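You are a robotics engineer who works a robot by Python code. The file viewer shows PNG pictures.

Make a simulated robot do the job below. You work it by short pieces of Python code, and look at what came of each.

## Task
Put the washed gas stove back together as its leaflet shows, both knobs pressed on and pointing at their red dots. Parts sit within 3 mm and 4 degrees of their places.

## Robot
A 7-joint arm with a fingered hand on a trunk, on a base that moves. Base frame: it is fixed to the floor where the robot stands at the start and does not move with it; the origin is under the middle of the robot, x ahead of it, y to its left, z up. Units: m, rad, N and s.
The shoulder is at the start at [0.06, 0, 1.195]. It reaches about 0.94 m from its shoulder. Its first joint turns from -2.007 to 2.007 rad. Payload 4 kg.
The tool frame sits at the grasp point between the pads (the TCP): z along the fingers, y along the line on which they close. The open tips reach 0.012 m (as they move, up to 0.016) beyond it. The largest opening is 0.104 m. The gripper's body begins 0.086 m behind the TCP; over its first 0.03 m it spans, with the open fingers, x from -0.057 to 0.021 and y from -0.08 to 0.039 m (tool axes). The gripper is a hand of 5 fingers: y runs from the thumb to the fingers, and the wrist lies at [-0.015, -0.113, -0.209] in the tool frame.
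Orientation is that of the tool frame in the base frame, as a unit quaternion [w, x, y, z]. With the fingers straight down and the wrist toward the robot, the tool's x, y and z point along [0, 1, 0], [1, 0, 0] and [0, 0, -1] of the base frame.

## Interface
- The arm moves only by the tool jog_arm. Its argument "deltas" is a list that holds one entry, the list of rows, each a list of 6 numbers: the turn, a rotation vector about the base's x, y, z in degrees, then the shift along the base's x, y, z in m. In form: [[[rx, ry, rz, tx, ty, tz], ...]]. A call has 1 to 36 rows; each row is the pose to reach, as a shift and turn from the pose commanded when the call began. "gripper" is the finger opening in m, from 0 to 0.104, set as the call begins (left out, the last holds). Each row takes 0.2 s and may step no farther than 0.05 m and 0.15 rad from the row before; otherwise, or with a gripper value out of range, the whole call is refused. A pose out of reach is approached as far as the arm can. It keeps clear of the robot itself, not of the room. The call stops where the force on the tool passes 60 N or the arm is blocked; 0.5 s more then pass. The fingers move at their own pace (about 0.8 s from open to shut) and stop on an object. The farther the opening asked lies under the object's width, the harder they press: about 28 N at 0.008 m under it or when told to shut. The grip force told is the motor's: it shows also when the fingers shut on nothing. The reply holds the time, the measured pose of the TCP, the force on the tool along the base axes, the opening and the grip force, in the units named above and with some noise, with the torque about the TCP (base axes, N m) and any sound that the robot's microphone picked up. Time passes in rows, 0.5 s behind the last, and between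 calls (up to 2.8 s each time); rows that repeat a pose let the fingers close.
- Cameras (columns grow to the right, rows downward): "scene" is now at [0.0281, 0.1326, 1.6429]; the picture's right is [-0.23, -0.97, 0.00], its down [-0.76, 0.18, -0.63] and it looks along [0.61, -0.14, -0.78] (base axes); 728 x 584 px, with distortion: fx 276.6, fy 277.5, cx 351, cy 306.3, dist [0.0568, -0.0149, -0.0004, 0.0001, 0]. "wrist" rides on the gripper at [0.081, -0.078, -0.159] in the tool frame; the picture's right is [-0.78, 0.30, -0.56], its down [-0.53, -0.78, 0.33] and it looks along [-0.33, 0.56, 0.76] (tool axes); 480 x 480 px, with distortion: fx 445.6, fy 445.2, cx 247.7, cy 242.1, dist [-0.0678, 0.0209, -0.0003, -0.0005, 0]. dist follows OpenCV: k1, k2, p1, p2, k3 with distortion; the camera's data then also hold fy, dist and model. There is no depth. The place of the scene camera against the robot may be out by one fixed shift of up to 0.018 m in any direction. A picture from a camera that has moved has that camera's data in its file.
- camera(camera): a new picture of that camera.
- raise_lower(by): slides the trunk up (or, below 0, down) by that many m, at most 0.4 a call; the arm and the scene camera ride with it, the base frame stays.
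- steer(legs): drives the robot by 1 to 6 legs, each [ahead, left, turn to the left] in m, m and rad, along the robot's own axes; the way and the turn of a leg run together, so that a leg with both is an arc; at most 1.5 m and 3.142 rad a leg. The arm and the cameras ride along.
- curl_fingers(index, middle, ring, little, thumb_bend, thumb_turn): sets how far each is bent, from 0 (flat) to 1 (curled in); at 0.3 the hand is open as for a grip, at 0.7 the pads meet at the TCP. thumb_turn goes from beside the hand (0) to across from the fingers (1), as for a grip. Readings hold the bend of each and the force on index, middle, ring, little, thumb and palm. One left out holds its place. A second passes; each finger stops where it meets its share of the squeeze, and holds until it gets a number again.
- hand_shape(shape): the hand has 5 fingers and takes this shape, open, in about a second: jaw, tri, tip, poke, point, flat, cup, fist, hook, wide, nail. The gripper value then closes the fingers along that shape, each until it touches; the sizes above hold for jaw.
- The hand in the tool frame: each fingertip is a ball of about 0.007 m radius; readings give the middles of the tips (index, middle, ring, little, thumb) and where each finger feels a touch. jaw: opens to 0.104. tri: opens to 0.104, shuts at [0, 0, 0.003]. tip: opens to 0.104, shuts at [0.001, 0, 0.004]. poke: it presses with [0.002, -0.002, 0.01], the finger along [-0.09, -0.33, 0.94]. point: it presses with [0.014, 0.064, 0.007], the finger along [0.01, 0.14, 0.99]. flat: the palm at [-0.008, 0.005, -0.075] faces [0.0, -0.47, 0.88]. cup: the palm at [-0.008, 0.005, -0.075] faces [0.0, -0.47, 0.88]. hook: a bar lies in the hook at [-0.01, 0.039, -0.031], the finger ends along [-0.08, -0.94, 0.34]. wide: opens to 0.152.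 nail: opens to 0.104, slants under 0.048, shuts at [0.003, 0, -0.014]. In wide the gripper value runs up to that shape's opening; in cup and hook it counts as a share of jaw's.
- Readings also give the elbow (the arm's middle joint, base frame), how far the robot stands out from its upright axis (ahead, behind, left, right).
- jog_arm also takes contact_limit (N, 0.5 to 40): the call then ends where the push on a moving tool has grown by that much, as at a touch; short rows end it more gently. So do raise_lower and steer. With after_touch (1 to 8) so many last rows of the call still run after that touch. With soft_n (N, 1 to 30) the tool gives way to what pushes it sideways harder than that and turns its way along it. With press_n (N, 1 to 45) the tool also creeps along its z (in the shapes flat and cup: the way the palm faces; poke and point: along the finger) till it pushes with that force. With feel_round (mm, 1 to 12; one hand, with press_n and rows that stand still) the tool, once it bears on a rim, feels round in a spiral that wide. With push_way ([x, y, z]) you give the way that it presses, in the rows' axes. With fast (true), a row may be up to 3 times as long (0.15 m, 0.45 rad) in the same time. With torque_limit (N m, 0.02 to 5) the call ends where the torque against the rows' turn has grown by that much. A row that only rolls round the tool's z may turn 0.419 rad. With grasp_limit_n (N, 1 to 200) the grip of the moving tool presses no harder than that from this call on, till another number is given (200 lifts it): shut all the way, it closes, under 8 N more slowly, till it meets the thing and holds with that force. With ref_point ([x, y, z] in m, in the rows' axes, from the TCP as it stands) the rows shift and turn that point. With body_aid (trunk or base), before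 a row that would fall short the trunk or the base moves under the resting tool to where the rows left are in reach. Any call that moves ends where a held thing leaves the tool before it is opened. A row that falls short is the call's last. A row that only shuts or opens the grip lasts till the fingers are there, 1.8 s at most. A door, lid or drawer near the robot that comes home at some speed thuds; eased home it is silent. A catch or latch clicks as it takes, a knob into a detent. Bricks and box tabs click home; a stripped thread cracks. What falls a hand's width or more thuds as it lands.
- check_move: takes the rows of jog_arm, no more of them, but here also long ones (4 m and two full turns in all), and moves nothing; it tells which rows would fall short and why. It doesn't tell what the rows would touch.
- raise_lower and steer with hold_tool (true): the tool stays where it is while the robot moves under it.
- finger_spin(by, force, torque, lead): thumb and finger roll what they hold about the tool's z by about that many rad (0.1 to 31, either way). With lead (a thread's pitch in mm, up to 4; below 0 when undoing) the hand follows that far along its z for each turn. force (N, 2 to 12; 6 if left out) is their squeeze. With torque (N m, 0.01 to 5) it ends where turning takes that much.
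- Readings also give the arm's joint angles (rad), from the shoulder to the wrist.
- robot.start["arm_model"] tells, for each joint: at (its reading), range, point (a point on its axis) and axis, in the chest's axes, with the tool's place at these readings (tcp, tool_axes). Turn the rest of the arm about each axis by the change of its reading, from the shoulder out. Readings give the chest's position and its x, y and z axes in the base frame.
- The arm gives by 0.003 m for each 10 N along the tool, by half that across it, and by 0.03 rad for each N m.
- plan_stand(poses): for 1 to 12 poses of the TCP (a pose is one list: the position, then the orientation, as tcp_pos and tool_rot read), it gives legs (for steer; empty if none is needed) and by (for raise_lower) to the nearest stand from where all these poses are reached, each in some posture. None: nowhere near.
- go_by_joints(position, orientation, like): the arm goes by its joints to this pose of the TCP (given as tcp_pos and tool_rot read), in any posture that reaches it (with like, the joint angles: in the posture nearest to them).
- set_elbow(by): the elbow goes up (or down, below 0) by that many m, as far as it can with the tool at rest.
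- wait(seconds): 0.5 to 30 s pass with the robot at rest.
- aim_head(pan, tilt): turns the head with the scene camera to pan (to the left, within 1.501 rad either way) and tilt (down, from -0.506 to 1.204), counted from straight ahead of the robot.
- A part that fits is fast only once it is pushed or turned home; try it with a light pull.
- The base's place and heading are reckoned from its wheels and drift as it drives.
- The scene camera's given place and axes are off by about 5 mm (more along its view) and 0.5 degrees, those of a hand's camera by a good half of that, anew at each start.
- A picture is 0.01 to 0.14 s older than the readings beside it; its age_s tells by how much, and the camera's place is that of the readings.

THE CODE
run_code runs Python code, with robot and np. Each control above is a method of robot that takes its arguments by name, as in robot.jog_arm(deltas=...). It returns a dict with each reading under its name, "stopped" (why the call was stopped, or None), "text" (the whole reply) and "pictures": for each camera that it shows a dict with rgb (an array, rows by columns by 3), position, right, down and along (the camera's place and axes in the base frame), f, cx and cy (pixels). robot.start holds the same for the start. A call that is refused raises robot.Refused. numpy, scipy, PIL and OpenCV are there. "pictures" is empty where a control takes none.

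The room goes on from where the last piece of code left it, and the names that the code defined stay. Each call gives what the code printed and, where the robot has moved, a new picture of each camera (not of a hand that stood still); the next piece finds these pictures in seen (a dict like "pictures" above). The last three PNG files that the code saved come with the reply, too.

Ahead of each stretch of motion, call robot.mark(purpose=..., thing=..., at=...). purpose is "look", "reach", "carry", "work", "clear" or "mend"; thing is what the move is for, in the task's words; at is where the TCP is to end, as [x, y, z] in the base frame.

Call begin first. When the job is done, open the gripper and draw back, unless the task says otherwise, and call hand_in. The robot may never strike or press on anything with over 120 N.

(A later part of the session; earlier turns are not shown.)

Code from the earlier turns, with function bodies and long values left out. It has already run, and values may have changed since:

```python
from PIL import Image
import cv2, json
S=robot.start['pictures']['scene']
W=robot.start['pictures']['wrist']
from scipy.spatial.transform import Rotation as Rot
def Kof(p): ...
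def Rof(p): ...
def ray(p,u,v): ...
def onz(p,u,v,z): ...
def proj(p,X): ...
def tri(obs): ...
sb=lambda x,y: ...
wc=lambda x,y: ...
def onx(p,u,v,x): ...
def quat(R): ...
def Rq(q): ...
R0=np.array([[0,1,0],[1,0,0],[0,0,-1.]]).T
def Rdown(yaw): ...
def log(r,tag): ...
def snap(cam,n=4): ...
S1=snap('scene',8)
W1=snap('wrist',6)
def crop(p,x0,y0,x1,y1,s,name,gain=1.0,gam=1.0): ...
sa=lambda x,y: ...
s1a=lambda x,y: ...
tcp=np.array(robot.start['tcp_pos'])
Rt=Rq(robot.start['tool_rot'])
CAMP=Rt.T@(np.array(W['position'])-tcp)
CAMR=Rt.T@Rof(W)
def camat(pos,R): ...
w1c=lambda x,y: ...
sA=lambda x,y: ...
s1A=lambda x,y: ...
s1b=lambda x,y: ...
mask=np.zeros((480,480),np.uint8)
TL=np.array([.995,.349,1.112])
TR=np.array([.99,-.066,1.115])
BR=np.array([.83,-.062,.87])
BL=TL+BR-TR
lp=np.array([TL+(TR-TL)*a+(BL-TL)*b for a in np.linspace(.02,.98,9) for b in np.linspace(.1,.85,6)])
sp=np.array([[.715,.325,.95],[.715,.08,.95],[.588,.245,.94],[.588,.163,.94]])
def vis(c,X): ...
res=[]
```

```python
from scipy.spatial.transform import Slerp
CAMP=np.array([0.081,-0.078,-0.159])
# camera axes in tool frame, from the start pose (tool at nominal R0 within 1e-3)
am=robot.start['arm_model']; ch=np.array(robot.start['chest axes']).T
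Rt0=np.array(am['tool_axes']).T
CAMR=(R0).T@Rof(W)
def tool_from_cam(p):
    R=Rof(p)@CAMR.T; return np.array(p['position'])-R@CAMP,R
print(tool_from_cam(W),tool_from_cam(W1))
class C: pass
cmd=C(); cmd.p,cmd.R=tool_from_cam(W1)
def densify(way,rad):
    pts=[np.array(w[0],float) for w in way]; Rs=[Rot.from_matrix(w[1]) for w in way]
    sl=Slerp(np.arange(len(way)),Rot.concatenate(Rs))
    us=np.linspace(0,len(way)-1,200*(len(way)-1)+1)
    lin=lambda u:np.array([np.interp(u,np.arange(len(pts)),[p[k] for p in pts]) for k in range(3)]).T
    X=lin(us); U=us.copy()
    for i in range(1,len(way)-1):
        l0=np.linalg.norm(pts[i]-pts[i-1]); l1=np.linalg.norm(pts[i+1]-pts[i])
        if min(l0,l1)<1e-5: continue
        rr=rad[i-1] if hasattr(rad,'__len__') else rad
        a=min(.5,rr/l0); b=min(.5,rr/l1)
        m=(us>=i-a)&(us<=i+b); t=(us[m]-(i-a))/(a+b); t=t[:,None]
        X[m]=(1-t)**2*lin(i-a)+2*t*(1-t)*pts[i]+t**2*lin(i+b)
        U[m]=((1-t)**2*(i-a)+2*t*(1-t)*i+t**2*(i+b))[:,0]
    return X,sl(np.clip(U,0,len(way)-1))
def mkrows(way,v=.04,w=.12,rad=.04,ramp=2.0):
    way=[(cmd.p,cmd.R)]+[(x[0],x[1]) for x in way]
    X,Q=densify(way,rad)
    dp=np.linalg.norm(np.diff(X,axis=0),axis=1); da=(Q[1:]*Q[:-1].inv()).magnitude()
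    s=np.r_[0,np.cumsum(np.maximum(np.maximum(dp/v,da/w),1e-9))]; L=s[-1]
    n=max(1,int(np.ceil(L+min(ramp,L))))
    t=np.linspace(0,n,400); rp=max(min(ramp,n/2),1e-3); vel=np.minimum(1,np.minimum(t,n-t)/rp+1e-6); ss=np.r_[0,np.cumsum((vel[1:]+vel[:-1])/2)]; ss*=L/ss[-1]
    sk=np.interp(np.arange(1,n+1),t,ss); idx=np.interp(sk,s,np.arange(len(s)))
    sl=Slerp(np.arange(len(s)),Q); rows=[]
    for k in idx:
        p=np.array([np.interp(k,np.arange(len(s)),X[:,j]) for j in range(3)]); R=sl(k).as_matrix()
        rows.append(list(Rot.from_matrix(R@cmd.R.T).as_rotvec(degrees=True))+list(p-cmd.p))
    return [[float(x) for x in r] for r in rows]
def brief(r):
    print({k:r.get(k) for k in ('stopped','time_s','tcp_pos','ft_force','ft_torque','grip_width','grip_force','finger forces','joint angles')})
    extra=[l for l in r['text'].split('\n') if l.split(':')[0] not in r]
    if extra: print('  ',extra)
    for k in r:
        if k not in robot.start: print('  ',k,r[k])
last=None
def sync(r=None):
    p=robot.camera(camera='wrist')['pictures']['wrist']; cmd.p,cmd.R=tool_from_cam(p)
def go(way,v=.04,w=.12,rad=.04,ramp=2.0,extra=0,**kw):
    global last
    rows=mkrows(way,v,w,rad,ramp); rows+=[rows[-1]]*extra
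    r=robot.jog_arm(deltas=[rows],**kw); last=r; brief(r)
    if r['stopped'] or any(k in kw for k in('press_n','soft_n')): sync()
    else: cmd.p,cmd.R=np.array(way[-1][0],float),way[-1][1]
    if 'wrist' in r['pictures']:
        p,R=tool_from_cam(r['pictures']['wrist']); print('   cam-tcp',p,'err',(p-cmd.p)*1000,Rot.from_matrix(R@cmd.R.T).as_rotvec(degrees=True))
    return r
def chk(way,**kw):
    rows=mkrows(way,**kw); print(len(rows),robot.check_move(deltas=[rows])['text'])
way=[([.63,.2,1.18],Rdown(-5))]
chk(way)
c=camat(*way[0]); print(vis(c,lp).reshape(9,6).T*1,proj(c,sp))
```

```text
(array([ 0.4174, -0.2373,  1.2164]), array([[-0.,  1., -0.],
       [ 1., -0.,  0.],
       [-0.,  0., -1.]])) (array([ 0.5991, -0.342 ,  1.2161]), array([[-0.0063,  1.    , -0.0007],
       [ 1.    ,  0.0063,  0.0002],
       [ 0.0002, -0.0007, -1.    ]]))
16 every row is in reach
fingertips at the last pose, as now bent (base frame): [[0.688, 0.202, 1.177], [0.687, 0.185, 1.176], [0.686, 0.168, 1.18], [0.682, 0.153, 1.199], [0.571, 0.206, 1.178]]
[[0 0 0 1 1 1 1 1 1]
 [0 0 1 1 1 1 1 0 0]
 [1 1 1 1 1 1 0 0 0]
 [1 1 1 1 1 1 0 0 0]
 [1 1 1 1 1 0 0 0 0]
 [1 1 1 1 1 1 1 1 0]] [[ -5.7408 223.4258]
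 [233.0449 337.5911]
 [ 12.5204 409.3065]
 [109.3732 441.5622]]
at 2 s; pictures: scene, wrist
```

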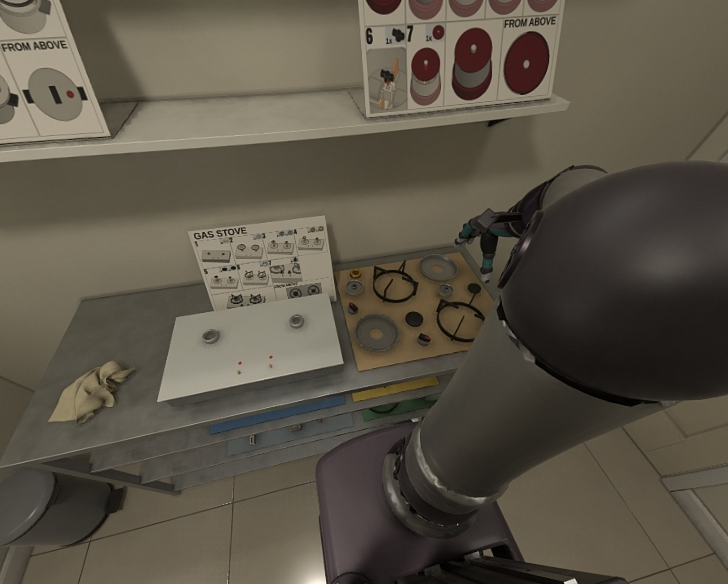

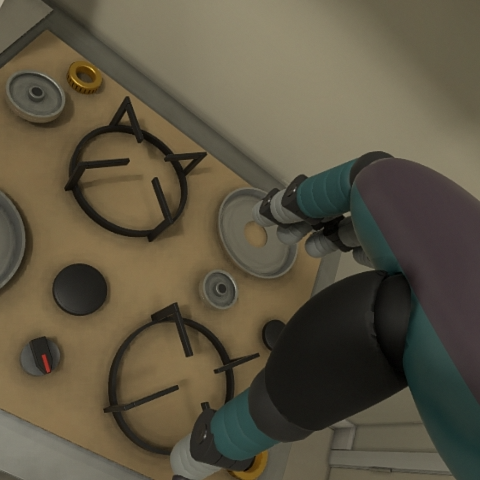

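```python
fa=np.array([TL+(TR-TL)*a+(BL-TL)*b for a in np.linspace(.55,.95,5) for b in np.linspace(.66,.88,4)])
spp=np.concatenate([sp[:2]+d for d in ([.025,0,0],[-.025,0,0],[0,.025,0],[0,-.025,0])]+[sp[2:]+d for d in ([-.012,0,0],[0,.012,0],[0,-.012,0])])
res=[]
for yaw in range(-30,41,10):
  for x in np.arange(.48,.76,.025):
    for y in np.arange(-.05,.34,.025):
      for z in (1.1,1.14,1.18,1.22,1.26):
        c=camat([x,y,z],Rdown(yaw)); v=vis(c,lp); s=vis(c,spp); f=vis(c,fa)
        res.append((f.mean()+.5*v.mean()+.7*s.mean()-1.5*np.linalg.norm(c['position']-fa.mean(0)),yaw,x,y,z,v.mean(),f.mean(),s.mean(),np.linalg.norm(c['position']-fa.mean(0))))
res.sort(key=lambda t:-t[0])
for t in res[:15]: print(np.round(t,2))
```

```text
[  1.08 -30.     0.56   0.3    1.22   0.8    1.     1.     0.68]
[  1.08 -30.     0.56   0.3    1.26   0.87   1.     1.     0.7 ]
[  1.05 -30.     0.58   0.28   1.26   0.83   1.     0.93   0.68]
[  1.04 -10.     0.63   0.23   1.26   0.8    1.     0.86   0.64]
[  1.03 -30.     0.53   0.3    1.26   0.81   1.     1.     0.72]
[  1.03 -30.     0.53   0.32   1.26   0.85   1.     1.     0.73]
[  1.03 -30.     0.56   0.28   1.22   0.74   1.     0.93   0.66]
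[  1.02 -30.     0.56   0.28   1.26   0.81   1.     0.93   0.69]
[  1.02 -30.     0.58   0.3    1.22   0.83   0.9    1.     0.66]
[  1.01 -30.     0.61   0.28   1.18   0.76   0.9    0.93   0.61]
[  1.01 -20.     0.48   0.25   1.26   0.8    1.     1.     0.73]
[  1.01 -30.     0.58   0.3    1.26   0.89   0.9    1.     0.69]
[  1.   -30.     0.58   0.28   1.22   0.76   0.95   0.93   0.65]
[  1.   -10.     0.63   0.25   1.26   0.76   0.95   0.93   0.65]
[  0.99 -30.     0.63   0.2    1.1    0.5    1.     0.71   0.5 ]
at 2 s; pictures: none, as the robot has not moved
```

```python
res=[];res2=[]
for yaw in range(-30,41,10):
  for x in np.arange(.48,.76,.025):
    for y in np.arange(-.1,.34,.025):
      for z in (1.04,1.07,1.1,1.14,1.18):
        c=camat([x,y,z],Rdown(yaw)); v=vis(c,lp); s=vis(c,spp); f=vis(c,fa)
        res.append((.3*v.mean()+s.mean()-1.*np.linalg.norm(c['position']-sp.mean(0)),yaw,x,y,z,v.mean(),f.mean(),s.mean(),np.linalg.norm(c['position']-sp.mean(0))))
        if y<.1: res2.append((f.mean()+.3*v.mean()+.5*s.mean()-1.5*np.linalg.norm(c['position']-fa.mean(0)),yaw,x,y,z,v.mean(),f.mean(),s.mean(),np.linalg.norm(c['position']-fa.mean(0))))
for rs in (res,res2):
    rs.sort(key=lambda t:-t[0])
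    for t in rs[:10]: print(np.round(t,3))
    print()
```

```text
[  0.799 -10.      0.58    0.225   1.14    0.648   0.4     1.      0.396]
[0.791 0.    0.555 0.175 1.14  0.63  0.4   1.    0.398]
[ 0.773 10.     0.555  0.15   1.1    0.463  0.2    1.     0.366]
[  0.77  -20.      0.58    0.275   1.18    0.722   0.5     1.      0.447]
[0.77  0.    0.555 0.2   1.14  0.574 0.25  1.    0.402]
[ 0.767 20.     0.555  0.125  1.1    0.463  0.05   1.     0.372]
[  0.765 -20.      0.58    0.3     1.18    0.741   0.4     1.      0.457]
[  0.764 -10.      0.555   0.25    1.18    0.704   0.35    1.      0.447]
[  0.761 -10.      0.53    0.225   1.18    0.704   0.5     1.      0.45 ]
[  0.761 -10.      0.58    0.25    1.18    0.667   0.2     1.      0.439]

[  0.728 -10.      0.755   0.05    1.07    0.444   1.      0.286   0.365]
[0.727 0.    0.755 0.05  1.07  0.463 1.    0.286 0.37 ]
[  0.718 -30.      0.73    0.075   1.04    0.333   1.      0.286   0.35 ]
[  0.715 -30.      0.73    0.05    1.04    0.278   1.      0.286   0.341]
[  0.708 -30.      0.755   0.05    1.04    0.315   1.      0.214   0.329]
[  0.707 -20.      0.73    0.05    1.07    0.407   1.      0.286   0.372]
[  0.704 -30.      0.73    0.075   1.07    0.407   1.      0.286   0.374]
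[  0.704 -30.      0.755   0.075   1.1     0.481   1.      0.286   0.389]
[  0.702 -20.      0.755   0.075   1.1     0.5     1.      0.286   0.394]
[  0.701 -10.      0.755   0.05    1.1     0.481   1.      0.286   0.391]
at 2 s; pictures: none, as the robot has not moved
```

```python
robot.mark(purpose='look',thing='leaflet and stove top',at=[.58,.225,1.14])
r=go([([.58,.225,1.14],Rdown(-10))],v=.045)
W2=snap('wrist',6); S2=snap('scene',6)
crop(W2,0,0,480,480,2.5,'a.png',1.2)
```

```text
{'stopped': None, 'time_s': 6.4, 'tcp_pos': [0.5798, 0.2259, 1.1407], 'ft_force': [-0.1, 0.5, -0.6], 'ft_torque': [-0.01, 0.03, 0.0], 'grip_width': 0.1038, 'grip_force': 0.1, 'finger forces': [0.1, 0.1, 0.0, 0.0, 0.1, 0.0], 'joint angles': [-0.126, 0.518, 1.098, 1.808, -1.204, 1.227, 1.845]}
   joints allow a turn about the tool's z of [2.269, -4.189]
at 6 s; pictures: scene, wrist, a.png
```

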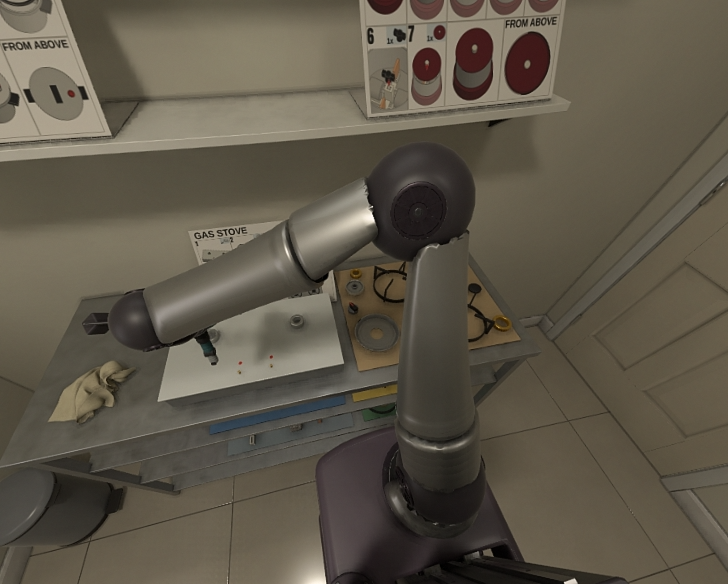

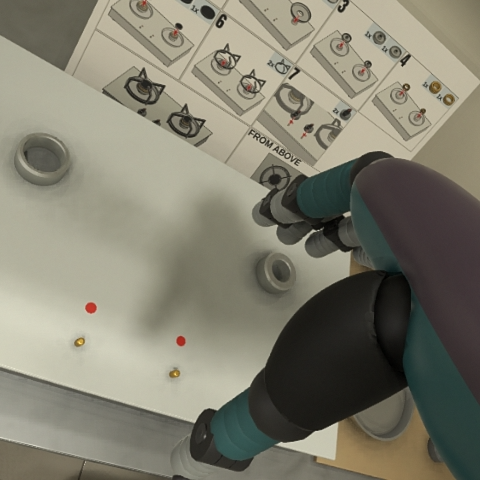

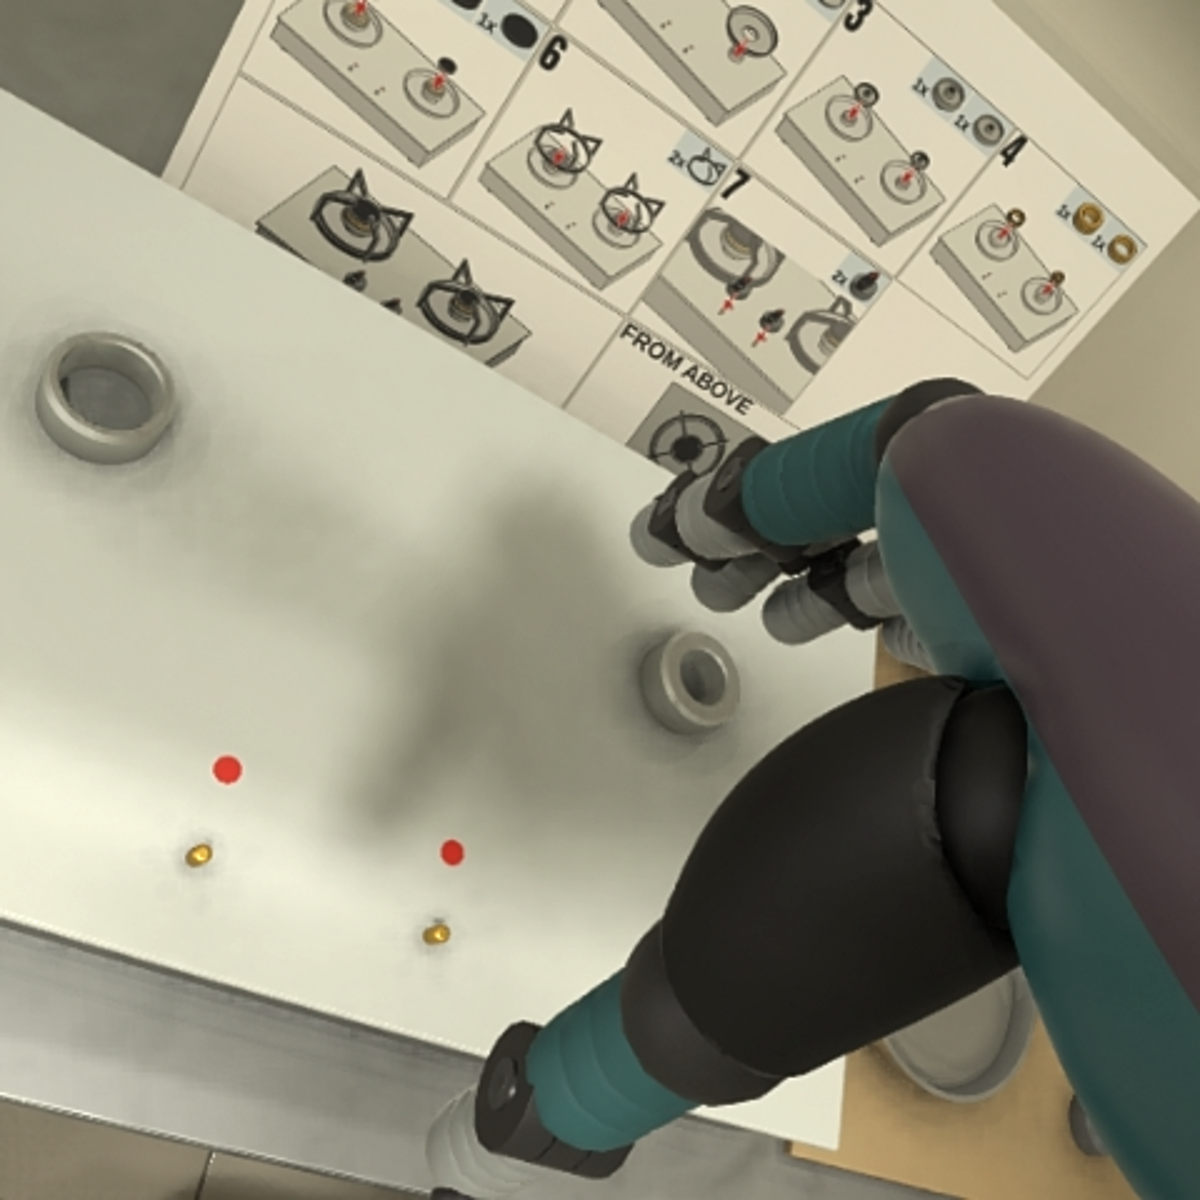

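```python
def rect(p,O,U,V,w,h,name=None,gain=1.0,gam=1.0):
    a,b=np.meshgrid(np.arange(w),np.arange(h)); X=np.array(O)+a.reshape(-1,1)*np.array(U)+b.reshape(-1,1)*np.array(V)
    c=(X-np.array(p['position']))@Rof(p); x=c[:,0]/c[:,2]; y=c[:,1]/c[:,2]; r2=x*x+y*y; k1,k2,p1,p2,k3=p['dist']
    f=1+k1*r2+k2*r2*r2; u=(x*f+2*p1*x*y+p2*(r2+2*x*x))*p['f']+p['cx']; v=(y*f+p1*(r2+2*y*y)+2*p2*x*y)*p['fy']+p['cy']
    im=cv2.remap(p['rgb'],u.reshape(h,w).astype(np.float32),v.reshape(h,w).astype(np.float32),cv2.INTER_CUBIC)
    im=(np.clip(im/255.*gain,0,1)**gam*255).astype(np.uint8)
    if name: Image.fromarray(im).save(name)
    return im
rect(W2,TL,(TR-TL)/1500,(BL-TL)/1050,1500,1050,'a.png',1.3)
crop(W2,50,290,210,400,8,'b.png',1.0)
crop(S2,450,270,545,365,9,'c.png',1.4)
print(tool_from_cam(W2))
```

```text
(array([0.5787, 0.2258, 1.1407]), array([[ 0.1675,  0.9859, -0.0008],
       [ 0.9859, -0.1675, -0.0039],
       [-0.004 , -0.0002, -1.    ]]))
at 6 s; pictures: a.png, b.png, c.png
```

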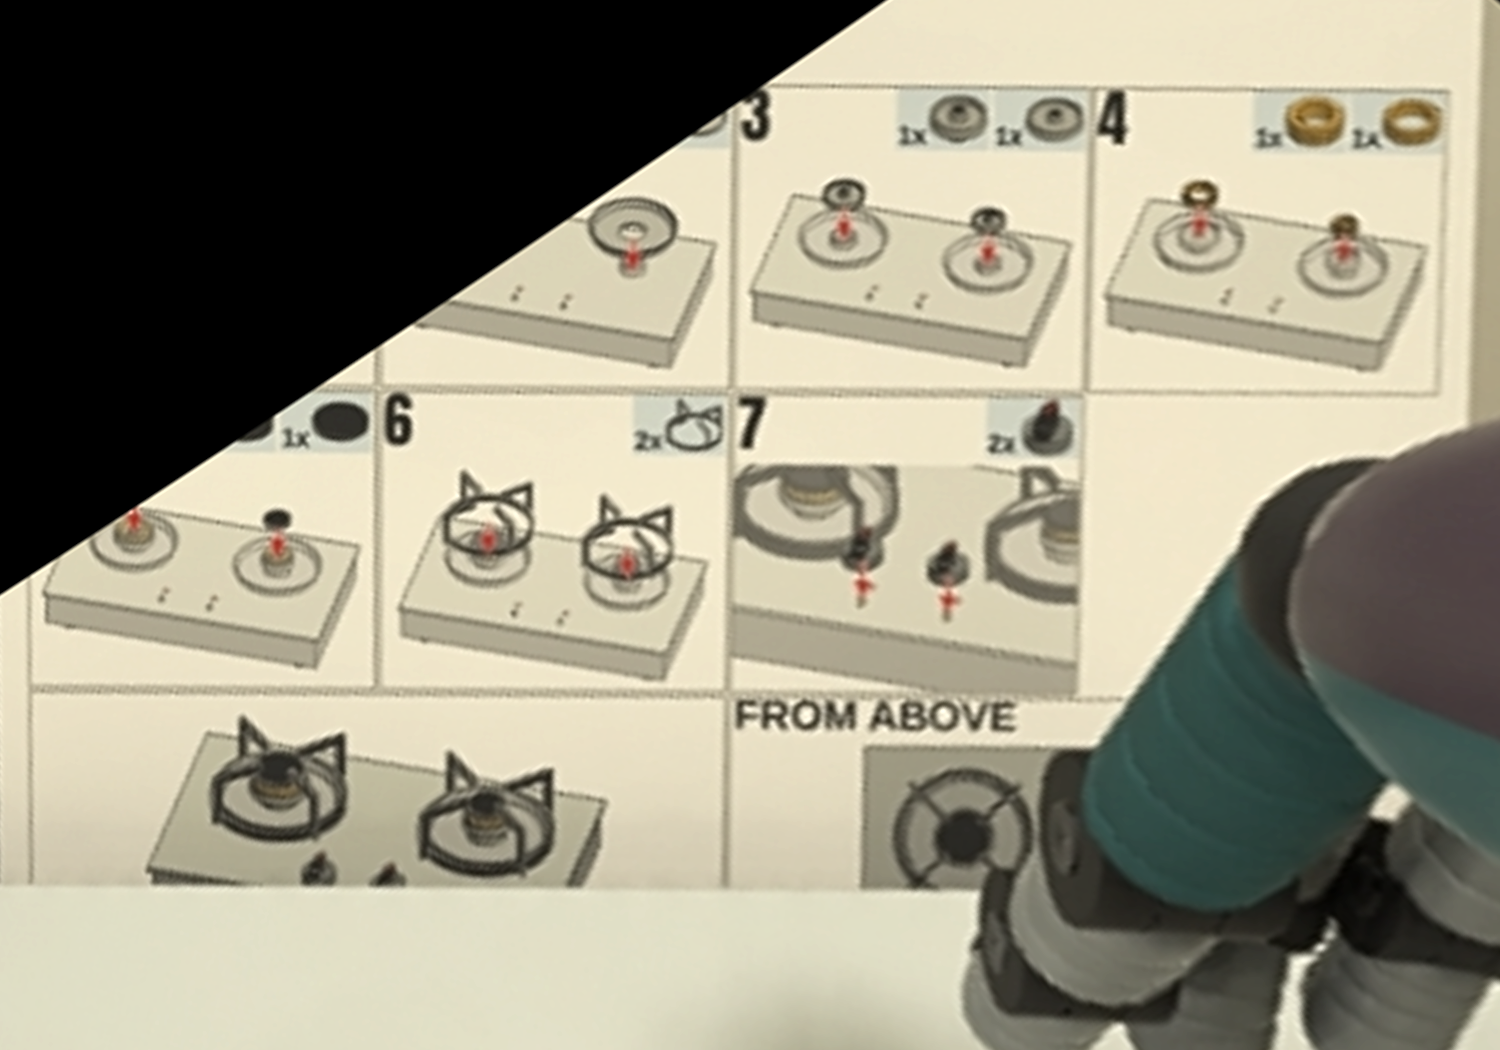

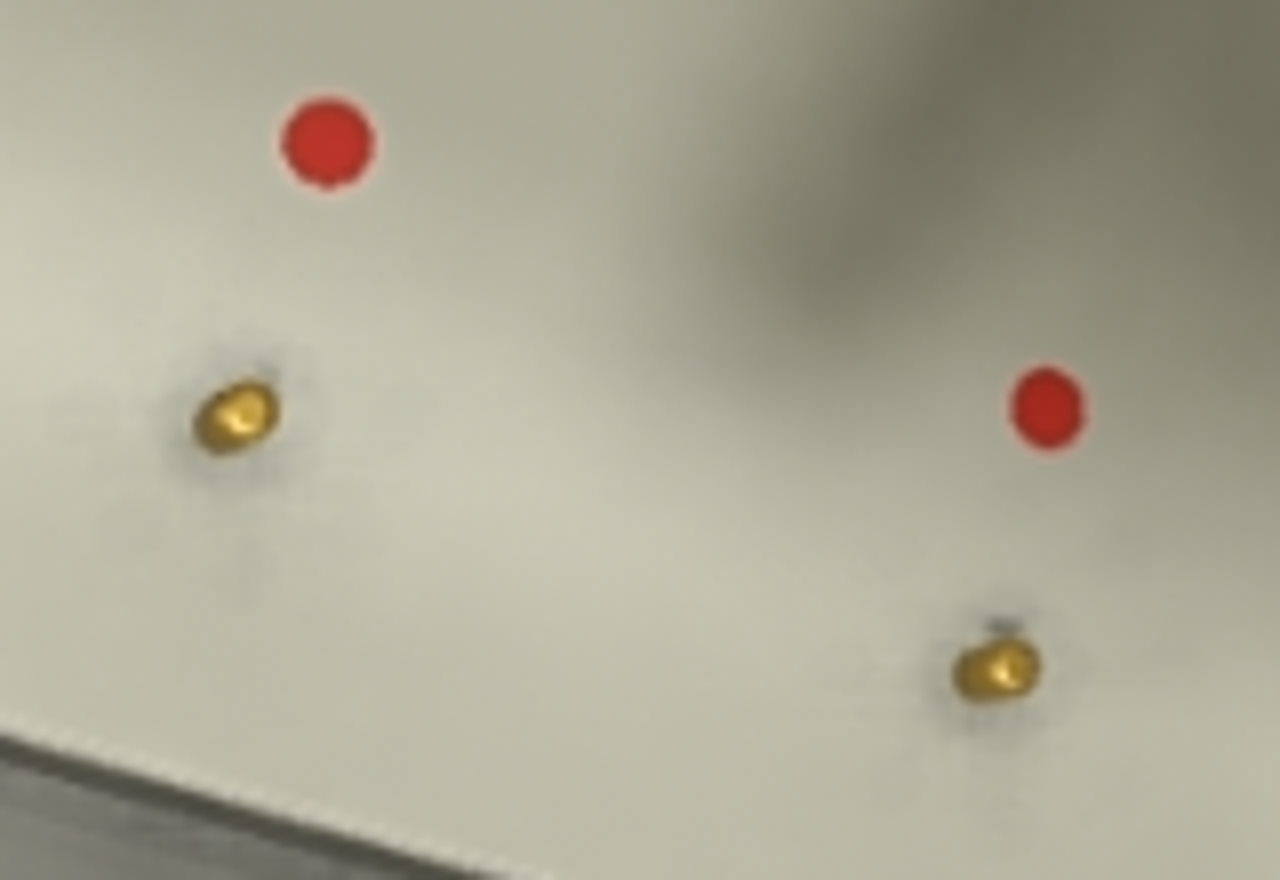

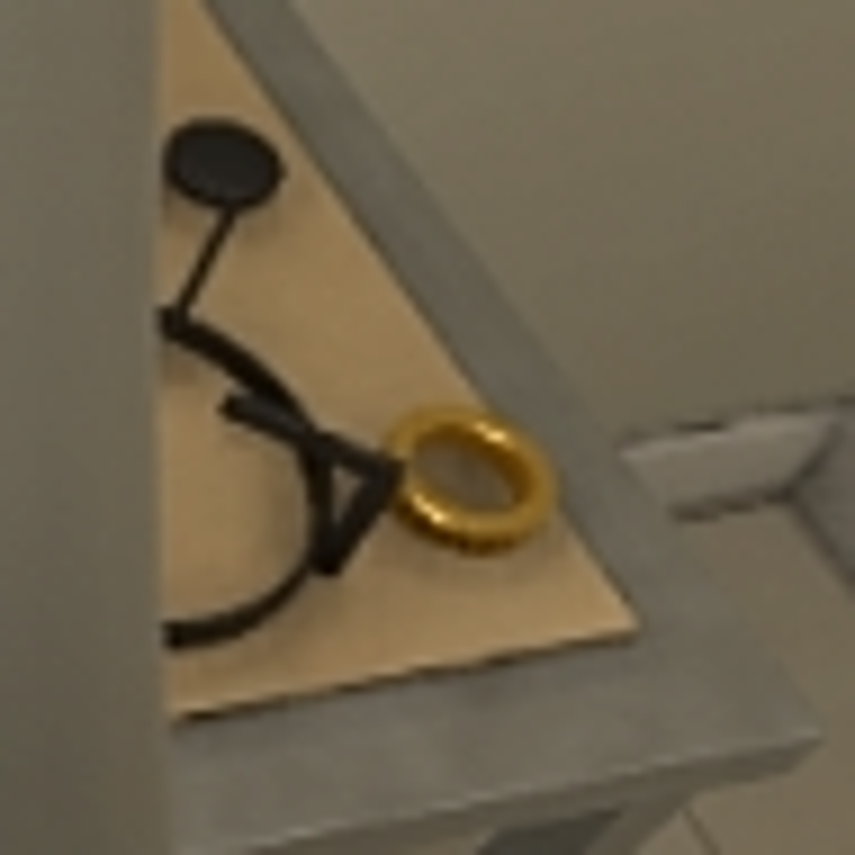

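```python
from PIL import ImageDraw
def top(p,cx,cy,z,half=.1,n=1000,name=None,gain=1.2,gam=.85,step=.01,circles=(),pts=()):
    s=2*half/n
    im=rect(p,[cx+half-s/2,cy+half-s/2,z],[0,-s,0],[-s,0,0],n,n,None,gain,gam)
    I=Image.fromarray(im); d=ImageDraw.Draw(I)
    f=lambda x,y:((cy+half-y)/s-.5,(cx+half-x)/s-.5)
    for x in np.arange(np.ceil((cx-half)/step),np.floor((cx+half)/step)+1)*step:
        _,v=f(x,0); d.line([(0,v),(12,v)],fill=(255,0,0)); d.text((14,v-5),'%.3f'%x,fill=(255,0,0))
    for y in np.arange(np.ceil((cy-half)/step),np.floor((cy+half)/step)+1)*step:
        u,_=f(0,y); d.line([(u,0),(u,12)],fill=(0,0,255)); d.text((u-15,14),'%.3f'%y,fill=(0,0,255))
    for (x,y,r) in circles:
        u,v=f(x,y); d.ellipse([u-r/s,v-r/s,u+r/s,v+r/s],outline=(0,255,0))
    for (x,y) in pts:
        u,v=f(x,y); d.line([(u-6,v),(u+6,v)],fill=(0,255,0)); d.line([(u,v-6),(u,v+6)],fill=(0,255,0))
    if name: I.save(name)
    return I
top(W,.69,-.17,.857,.1,name='a.png'); top(W1,.92,-.48,.857,.1,name='b.png')
top(W2,.68,.2,.933,.17,1200,name='c.png',gain=1,gam=1,step=.02)
```

```text
at 6 s; pictures: a.png, b.png, c.png
```

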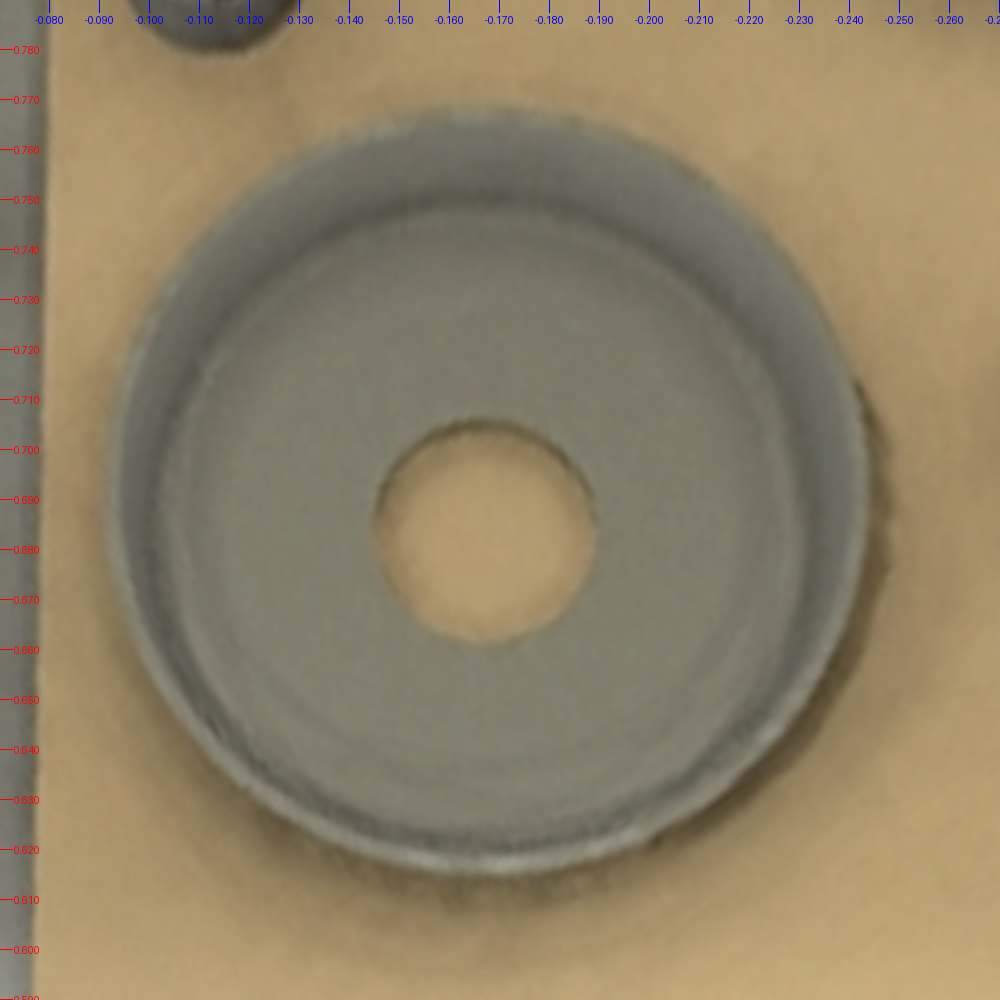

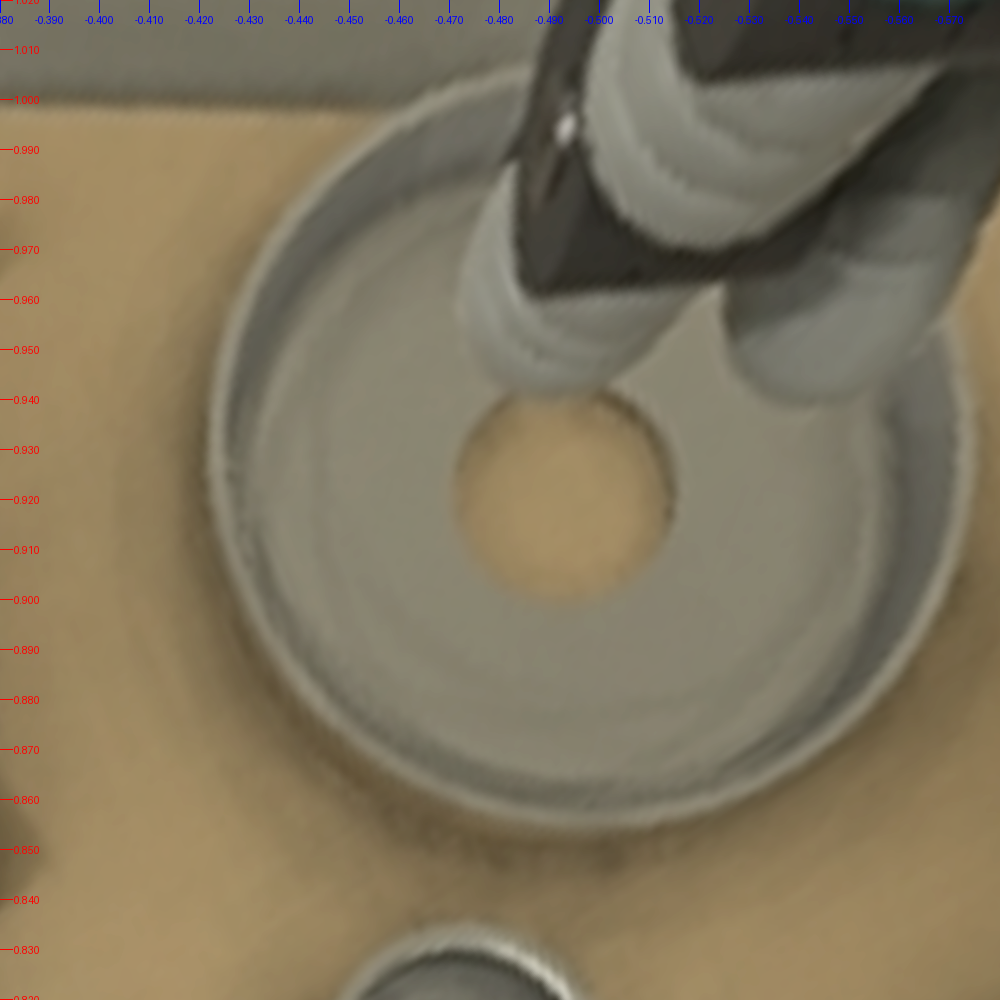

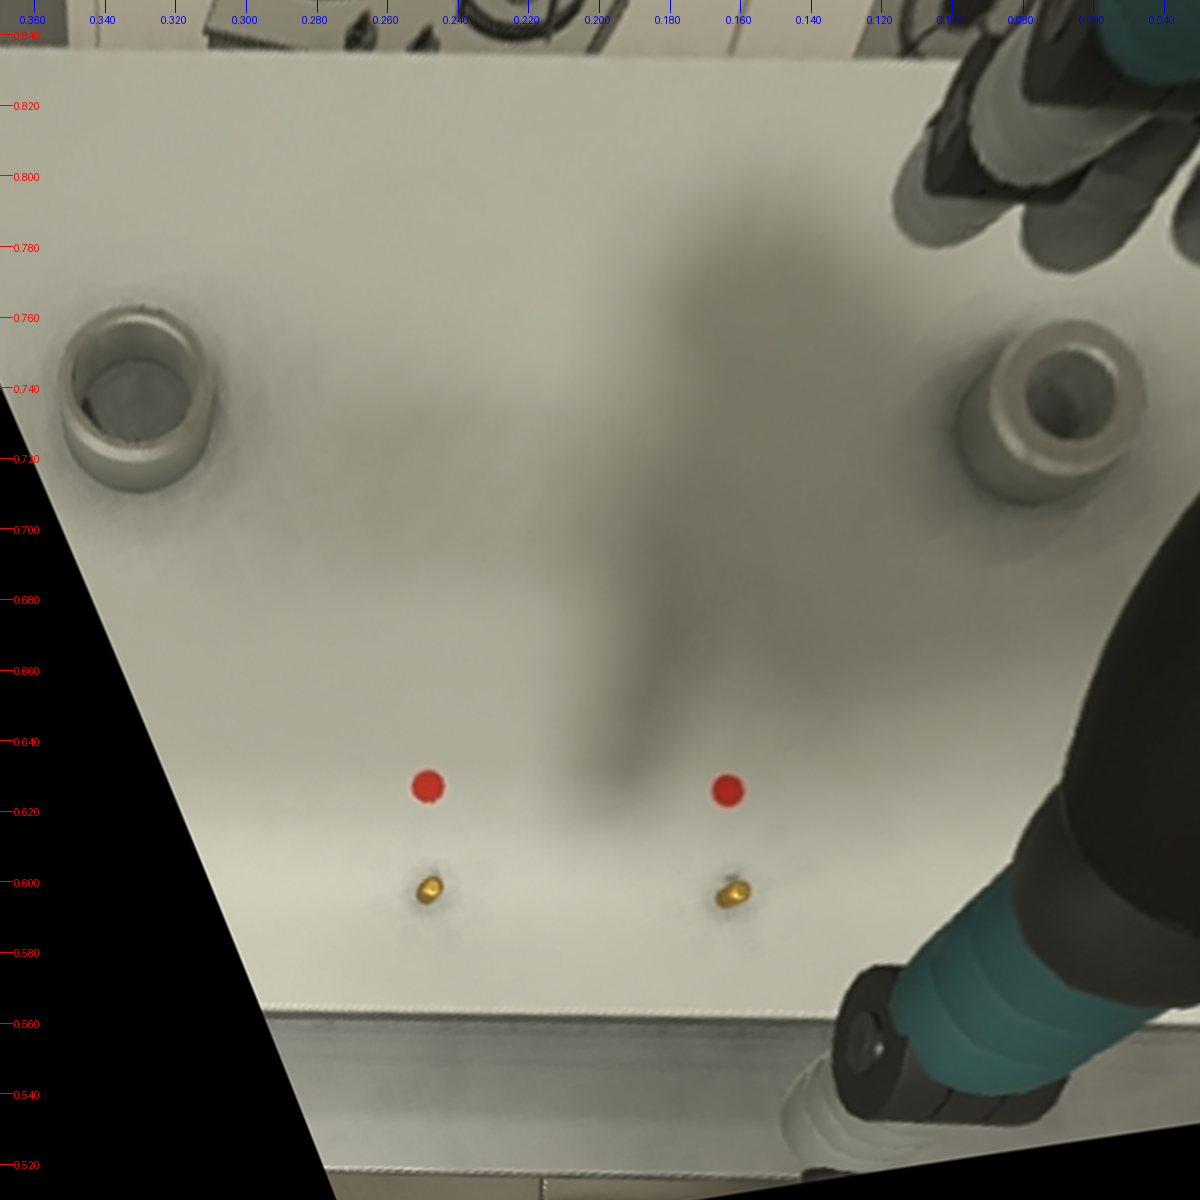

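```python
sp=np.array([[.731,.331,.95],[.729,.078,.95],[.627,.248,.933],[.626,.163,.933],[.596,.248,.94],[.595,.163,.94]])
for yaw in (0,10,20,30):
  for pos in ([.6,.1,1.09],[.6,.05,1.08],[.62,.05,1.08],[.62,.0,1.06],[.6,.02,1.1],[.64,-.03,1.05]):
    c=camat(pos,Rdown(yaw)); print(yaw,pos,vis(c,sp)*1,round(vis(c,fa).mean(),2),proj(c,sp[[1,3]]).round().ravel())
```

```text
0 [0.6, 0.1, 1.09] [0 1 0 1 0 1] 0.65 [218. 235.  58. 291.]
0 [0.6, 0.05, 1.08] [0 1 0 0 0 0] 0.85 [174. 197.  -8. 248.]
0 [0.62, 0.05, 1.08] [0 1 0 0 0 0] 0.8 [164. 215. -28. 274.]
0 [0.62, 0.0, 1.06] [0 1 0 0 0 0] 1.0 [ 116.  165. -111.  217.]
0 [0.6, 0.02, 1.1] [0 1 0 0 0 0] 1.0 [133. 186. -54. 234.]
0 [0.64, -0.03, 1.05] [0 1 0 0 0 0] 0.95 [  67.  152. -203.  206.]
10 [0.6, 0.1, 1.09] [0 1 0 1 0 1] 0.4 [237. 254.  73. 283.]
10 [0.6, 0.05, 1.08] [0 1 0 1 0 0] 0.6 [199. 210.  18. 231.]
10 [0.62, 0.05, 1.08] [0 1 0 0 0 0] 0.6 [186. 226.  -5. 251.]
10 [0.62, 0.0, 1.06] [0 1 0 0 0 0] 0.85 [148. 170. -70. 185.]
10 [0.6, 0.02, 1.1] [0 1 0 0 0 0] 0.8 [161. 195. -22. 212.]
10 [0.64, -0.03, 1.05] [0 1 0 0 0 0] 1.0 [ 103.  149. -149.  160.]
20 [0.6, 0.1, 1.09] [1 1 1 1 0 1] 0.2 [252. 275.  89. 277.]
20 [0.6, 0.05, 1.08] [0 1 0 1 0 0] 0.4 [221. 226.  45. 219.]
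20 [0.62, 0.05, 1.08] [0 1 0 1 0 0] 0.4 [206. 239.  21. 234.]
20 [0.62, 0.0, 1.06] [0 1 0 0 0 0] 0.6 [177. 180. -28. 161.]
20 [0.6, 0.02, 1.1] [0 1 0 1 0 0] 0.65 [187. 208.  12. 197.]
20 [0.64, -0.03, 1.05] [0 1 0 0 0 0] 0.8 [137. 153. -93. 128.]
30 [0.6, 0.1, 1.09] [1 1 1 1 0 1] 0.0 [265. 299. 104. 274.]
30 [0.6, 0.05, 1.08] [0 1 1 1 0 1] 0.2 [240. 245.  72. 212.]
30 [0.62, 0.05, 1.08] [0 1 0 1 0 0] 0.3 [224. 256.  47. 222.]
30 [0.62, 0.0, 1.06] [0 1 0 1 0 0] 0.4 [204. 193.  15. 147.]
30 [0.6, 0.02, 1.1] [0 1 0 1 0 0] 0.35 [210. 224.  46. 188.]
30 [0.64, -0.03, 1.05] [0 1 0 0 0 0] 0.6 [169. 161. -38. 107.]
at 6 s; pictures: none, as the robot has not moved
```

```python
robot.mark(purpose='reach',thing='drip pan',at=[.683,-.165,.93])
r=robot.hand_shape(shape='wide'); print(r['text'])
r=go([([.66,-.12,1.02],Rdown(-2)),([.683,-.165,.93],Rdown(0))],v=.045,rad=.08)
W3=snap('wrist',4); print(tool_from_cam(W3)); print(r['fingertips'],r['bend'])
crop(W3,0,0,480,480,2.5,'a.png',1.2)
```

```text
time_s: 7.3
tcp_pos: [0.5797, 0.226, 1.1407]
tool_rot: [0.001, 0.764, 0.645, -0.001]
ft_force: [1.0, 0.2, -0.1]
ft_torque: [-0.05, -0.01, -0.02]
grip_width: 0.1512
grip_force: 0.0
shape: wide
bend: [0.15, 0.16, 0.15, 0.03, 0.0, 1.0]
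finger forces: [0.0, 0.0, 0.0, 0.0, 0.1, 0.1]
fingertips: [[0.0064, 0.0827, -0.0136], [-0.011, 0.0817, -0.0134], [-0.0273, 0.0807, -0.0144], [-0.046, 0.0748, -0.034], [0.0, -0.083, -0.0139]]
joint angles: [-0.126, 0.518, 1.098, 1.808, -1.204, 1.227, 1.845]
elbow: [0.4127, -0.0843, 1.4975]
trunk travel left (down, up): [-0.775, 0.215]
robot x, y, heading: [0.1786, -0.107, 0.003]
stands out: [0.497, 0.276, 0.383, 0.276]
chest position: [0.1803, -0.1056, 1.1951]
chest axes: [[1.0, 0.006, -0.0011], [-0.006, 1.0, -0.0014], [0.0011, 0.0014, 1.0]]
head pan, tilt: [-0.229, 0.894]
{'stopped': None, 'time_s': 11.3, 'tcp_pos': [0.6835, -0.1617, 0.9304], 'ft_force': [-1.0, -0.2, 0.2], 'ft_torque': [0.0, -0.01, 0.0], 'grip_width': 0.1516, 'grip_force': 0.0, 'finger forces': [0.0, 0.1, 0.1, 0.0, 0.1, 0.0], 'joint angles': [0.915, 0.887, 0.812, 2.124, -2.372, 0.438, 1.813]}
   joints allow a turn about the tool's z of [3.84, -5.76]
(array([ 0.6822, -0.1626,  0.9301]), array([[-0.0005,  1.    , -0.0006],
       [ 1.    ,  0.0005, -0.0024],
       [-0.0024, -0.0006, -1.    ]]))
[[0.0059, 0.0827, -0.0141], [-0.0111, 0.0831, -0.0131], [-0.0271, 0.0841, -0.0174], [-0.0469, 0.0781, -0.0382], [-0.0003, -0.0826, -0.0149]] [0.14, 0.16, 0.13, 0.0, 0.0, 1.0]
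at 11 s; pictures: scene, wrist, a.png
```

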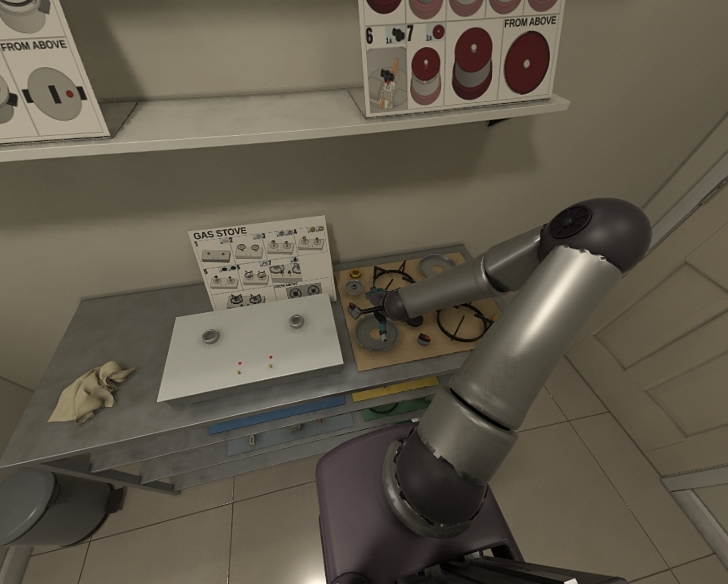

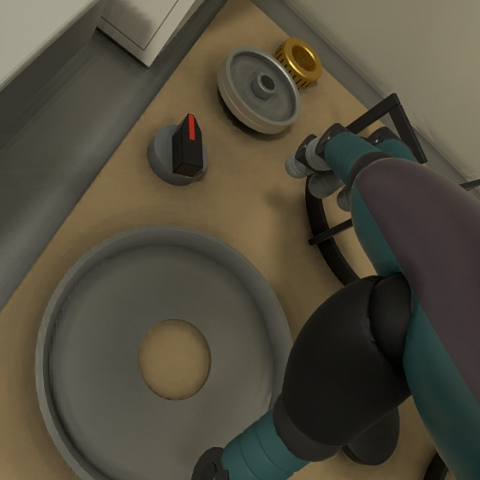

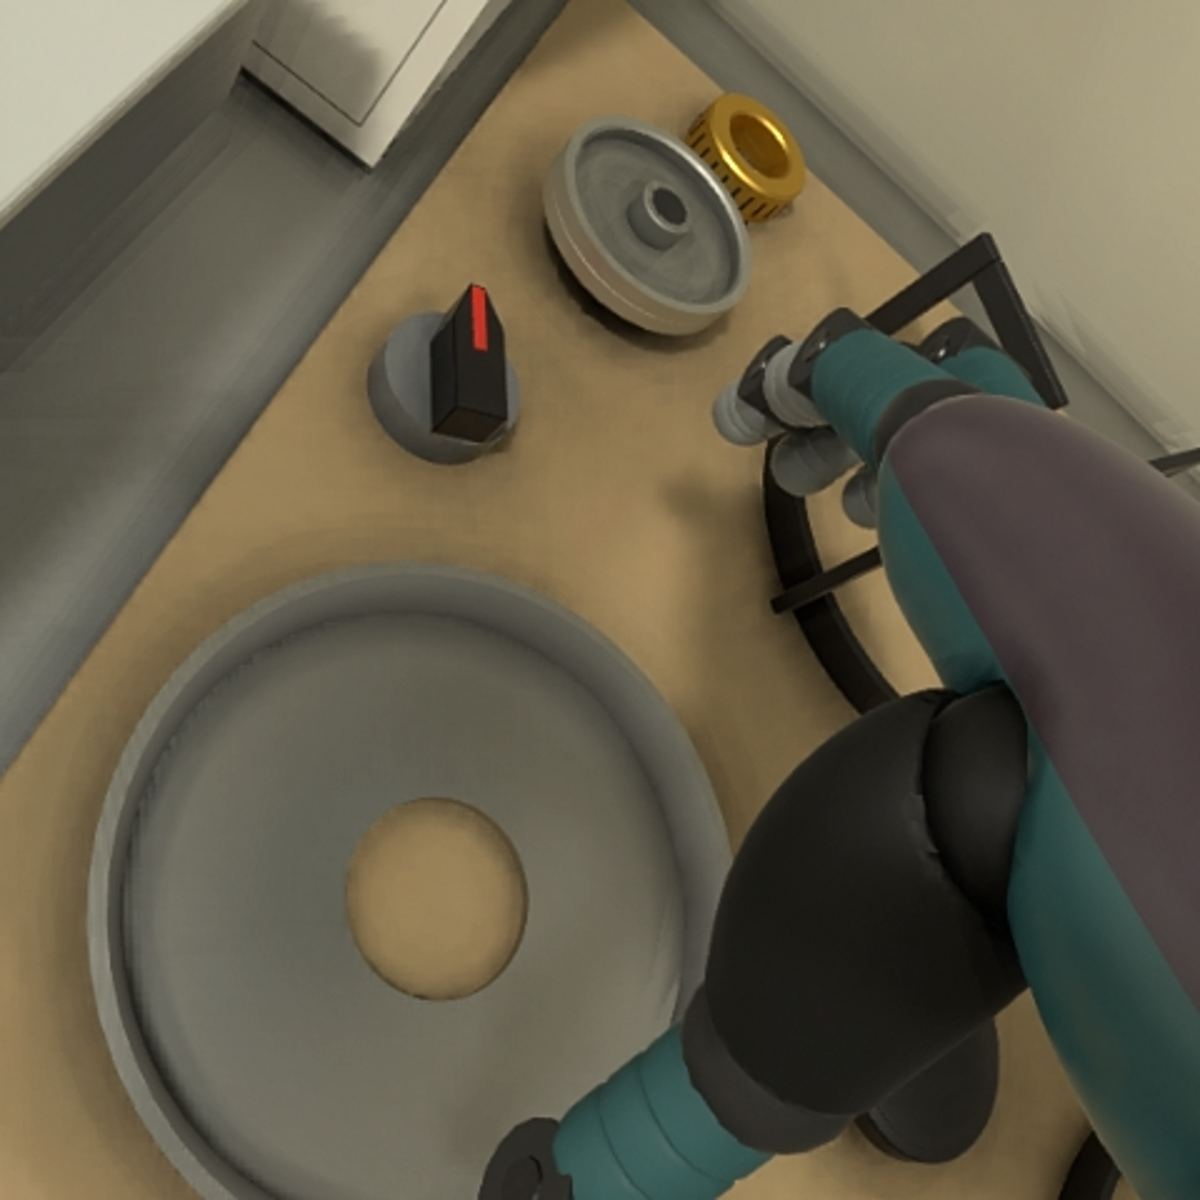

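```python
CAMP=np.array([0.0806,-0.0794,-0.1591])
def sphere_outline(p,Xc,r,n=60):
    o=np.array(p['position']); d=Xc-o; D=np.linalg.norm(d); d/=D
    a=np.cross(d,[0,0,1.]); a/=np.linalg.norm(a); b=np.cross(d,a); t=np.linspace(0,2*np.pi,n)
    return proj(p,Xc-d*r*r/D+r*np.sqrt(1-r*r/D/D)*(np.outer(np.cos(t),a)+np.outer(np.sin(t),b)))
def circ(c,r,n=120,R=np.eye(3)):
    t=np.linspace(0,2*np.pi,n); return np.array(c)+r*(np.outer(np.cos(t),R[:,0])+np.outer(np.sin(t),R[:,1]))
def over(p,box,s,curves=(),name=None,gain=1.2,gam=.85,pts=()):
    x0,y0,x1,y1=box; a=np.clip(p['rgb'][y0:y1,x0:x1]/255.*gain,0,1)**gam*255
    I=Image.fromarray(a.astype(np.uint8)).resize((int((x1-x0)*s),int((y1-y0)*s)),Image.BICUBIC); d=ImageDraw.Draw(I)
    cols=[(0,255,0),(255,0,0),(0,128,255),(255,255,0),(255,0,255),(0,255,255)]
    for i,c in enumerate(curves):
        q=(np.array(c)-[x0,y0]+.5)*s-.5
        for u,v in q: d.ellipse([u-.8,v-.8,u+.8,v+.8],fill=cols[i%6])
    for c in pts:
        u,v=(np.array(c)-[x0,y0]+.5)*s-.5; d.line([(u-5,v),(u+5,v)],fill=(0,255,0)); d.line([(u,v-5),(u,v+5)],fill=(0,255,0))
    if name: I.save(name)
    return I
def side(ims,name):
    w=sum(i.width for i in ims); h=max(i.height for i in ims); I=Image.new('RGB',(w,h)); x=0
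    for i in ims: I.paste(i,(x,0)); x+=i.width
    I.save(name)
def tipcurves(p,tips):
    t,R=tool_from_cam(p); return [sphere_outline(p,t+R@np.array(f),.007) for f in tips]
tj=robot.start['fingertips']; tw=r['fingertips']
side([over(W2,(240,185,330,265),7,tipcurves(W2,tj),gain=1.5),over(W2,(160,410,240,480),7,tipcurves(W2,tj),gain=1.5)],'a.png')
over(W3,(270,130,370,220),8,tipcurves(W3,tw),'b.png',gain=1.5)
w3=lambda x,y:(W3,(x+.5)/2.5-.5,(y+.5)/2.5-.5)
print(tri([w3(670,206),w1c(91,229)]),tri([w3(670,206),wc(416,163)]))
print(tri([w3(759,141),w1c(211,184)]),tri([w3(759,141),wc(486,131)]))
print('prong top',tri([w3(989,234),w1c(319,242)]),tri([w3(989,234),wc(589,177)]))
print('hole',tri([w3(437,898),wc(287,439)]))
```

```text
(array([ 0.8808, -0.1384,  0.8891]), [0.0002, 0.0002]) (array([ 0.884 , -0.1391,  0.8867]), [0.0001, 0.0001])
(array([ 0.9631, -0.1617,  0.8747]), [0.0, 0.0]) (array([ 0.9665, -0.1623,  0.8729]), [0.0002, 0.0002])
prong top (array([ 0.9294, -0.2278,  0.9258]), [0.0, 0.0]) (array([ 0.9305, -0.2284,  0.9252]), [0.0001, 0.0001])
hole (array([ 0.6779, -0.1661,  0.8638]), [0.0018, 0.0018])
at 11 s; pictures: a.png, b.png
```

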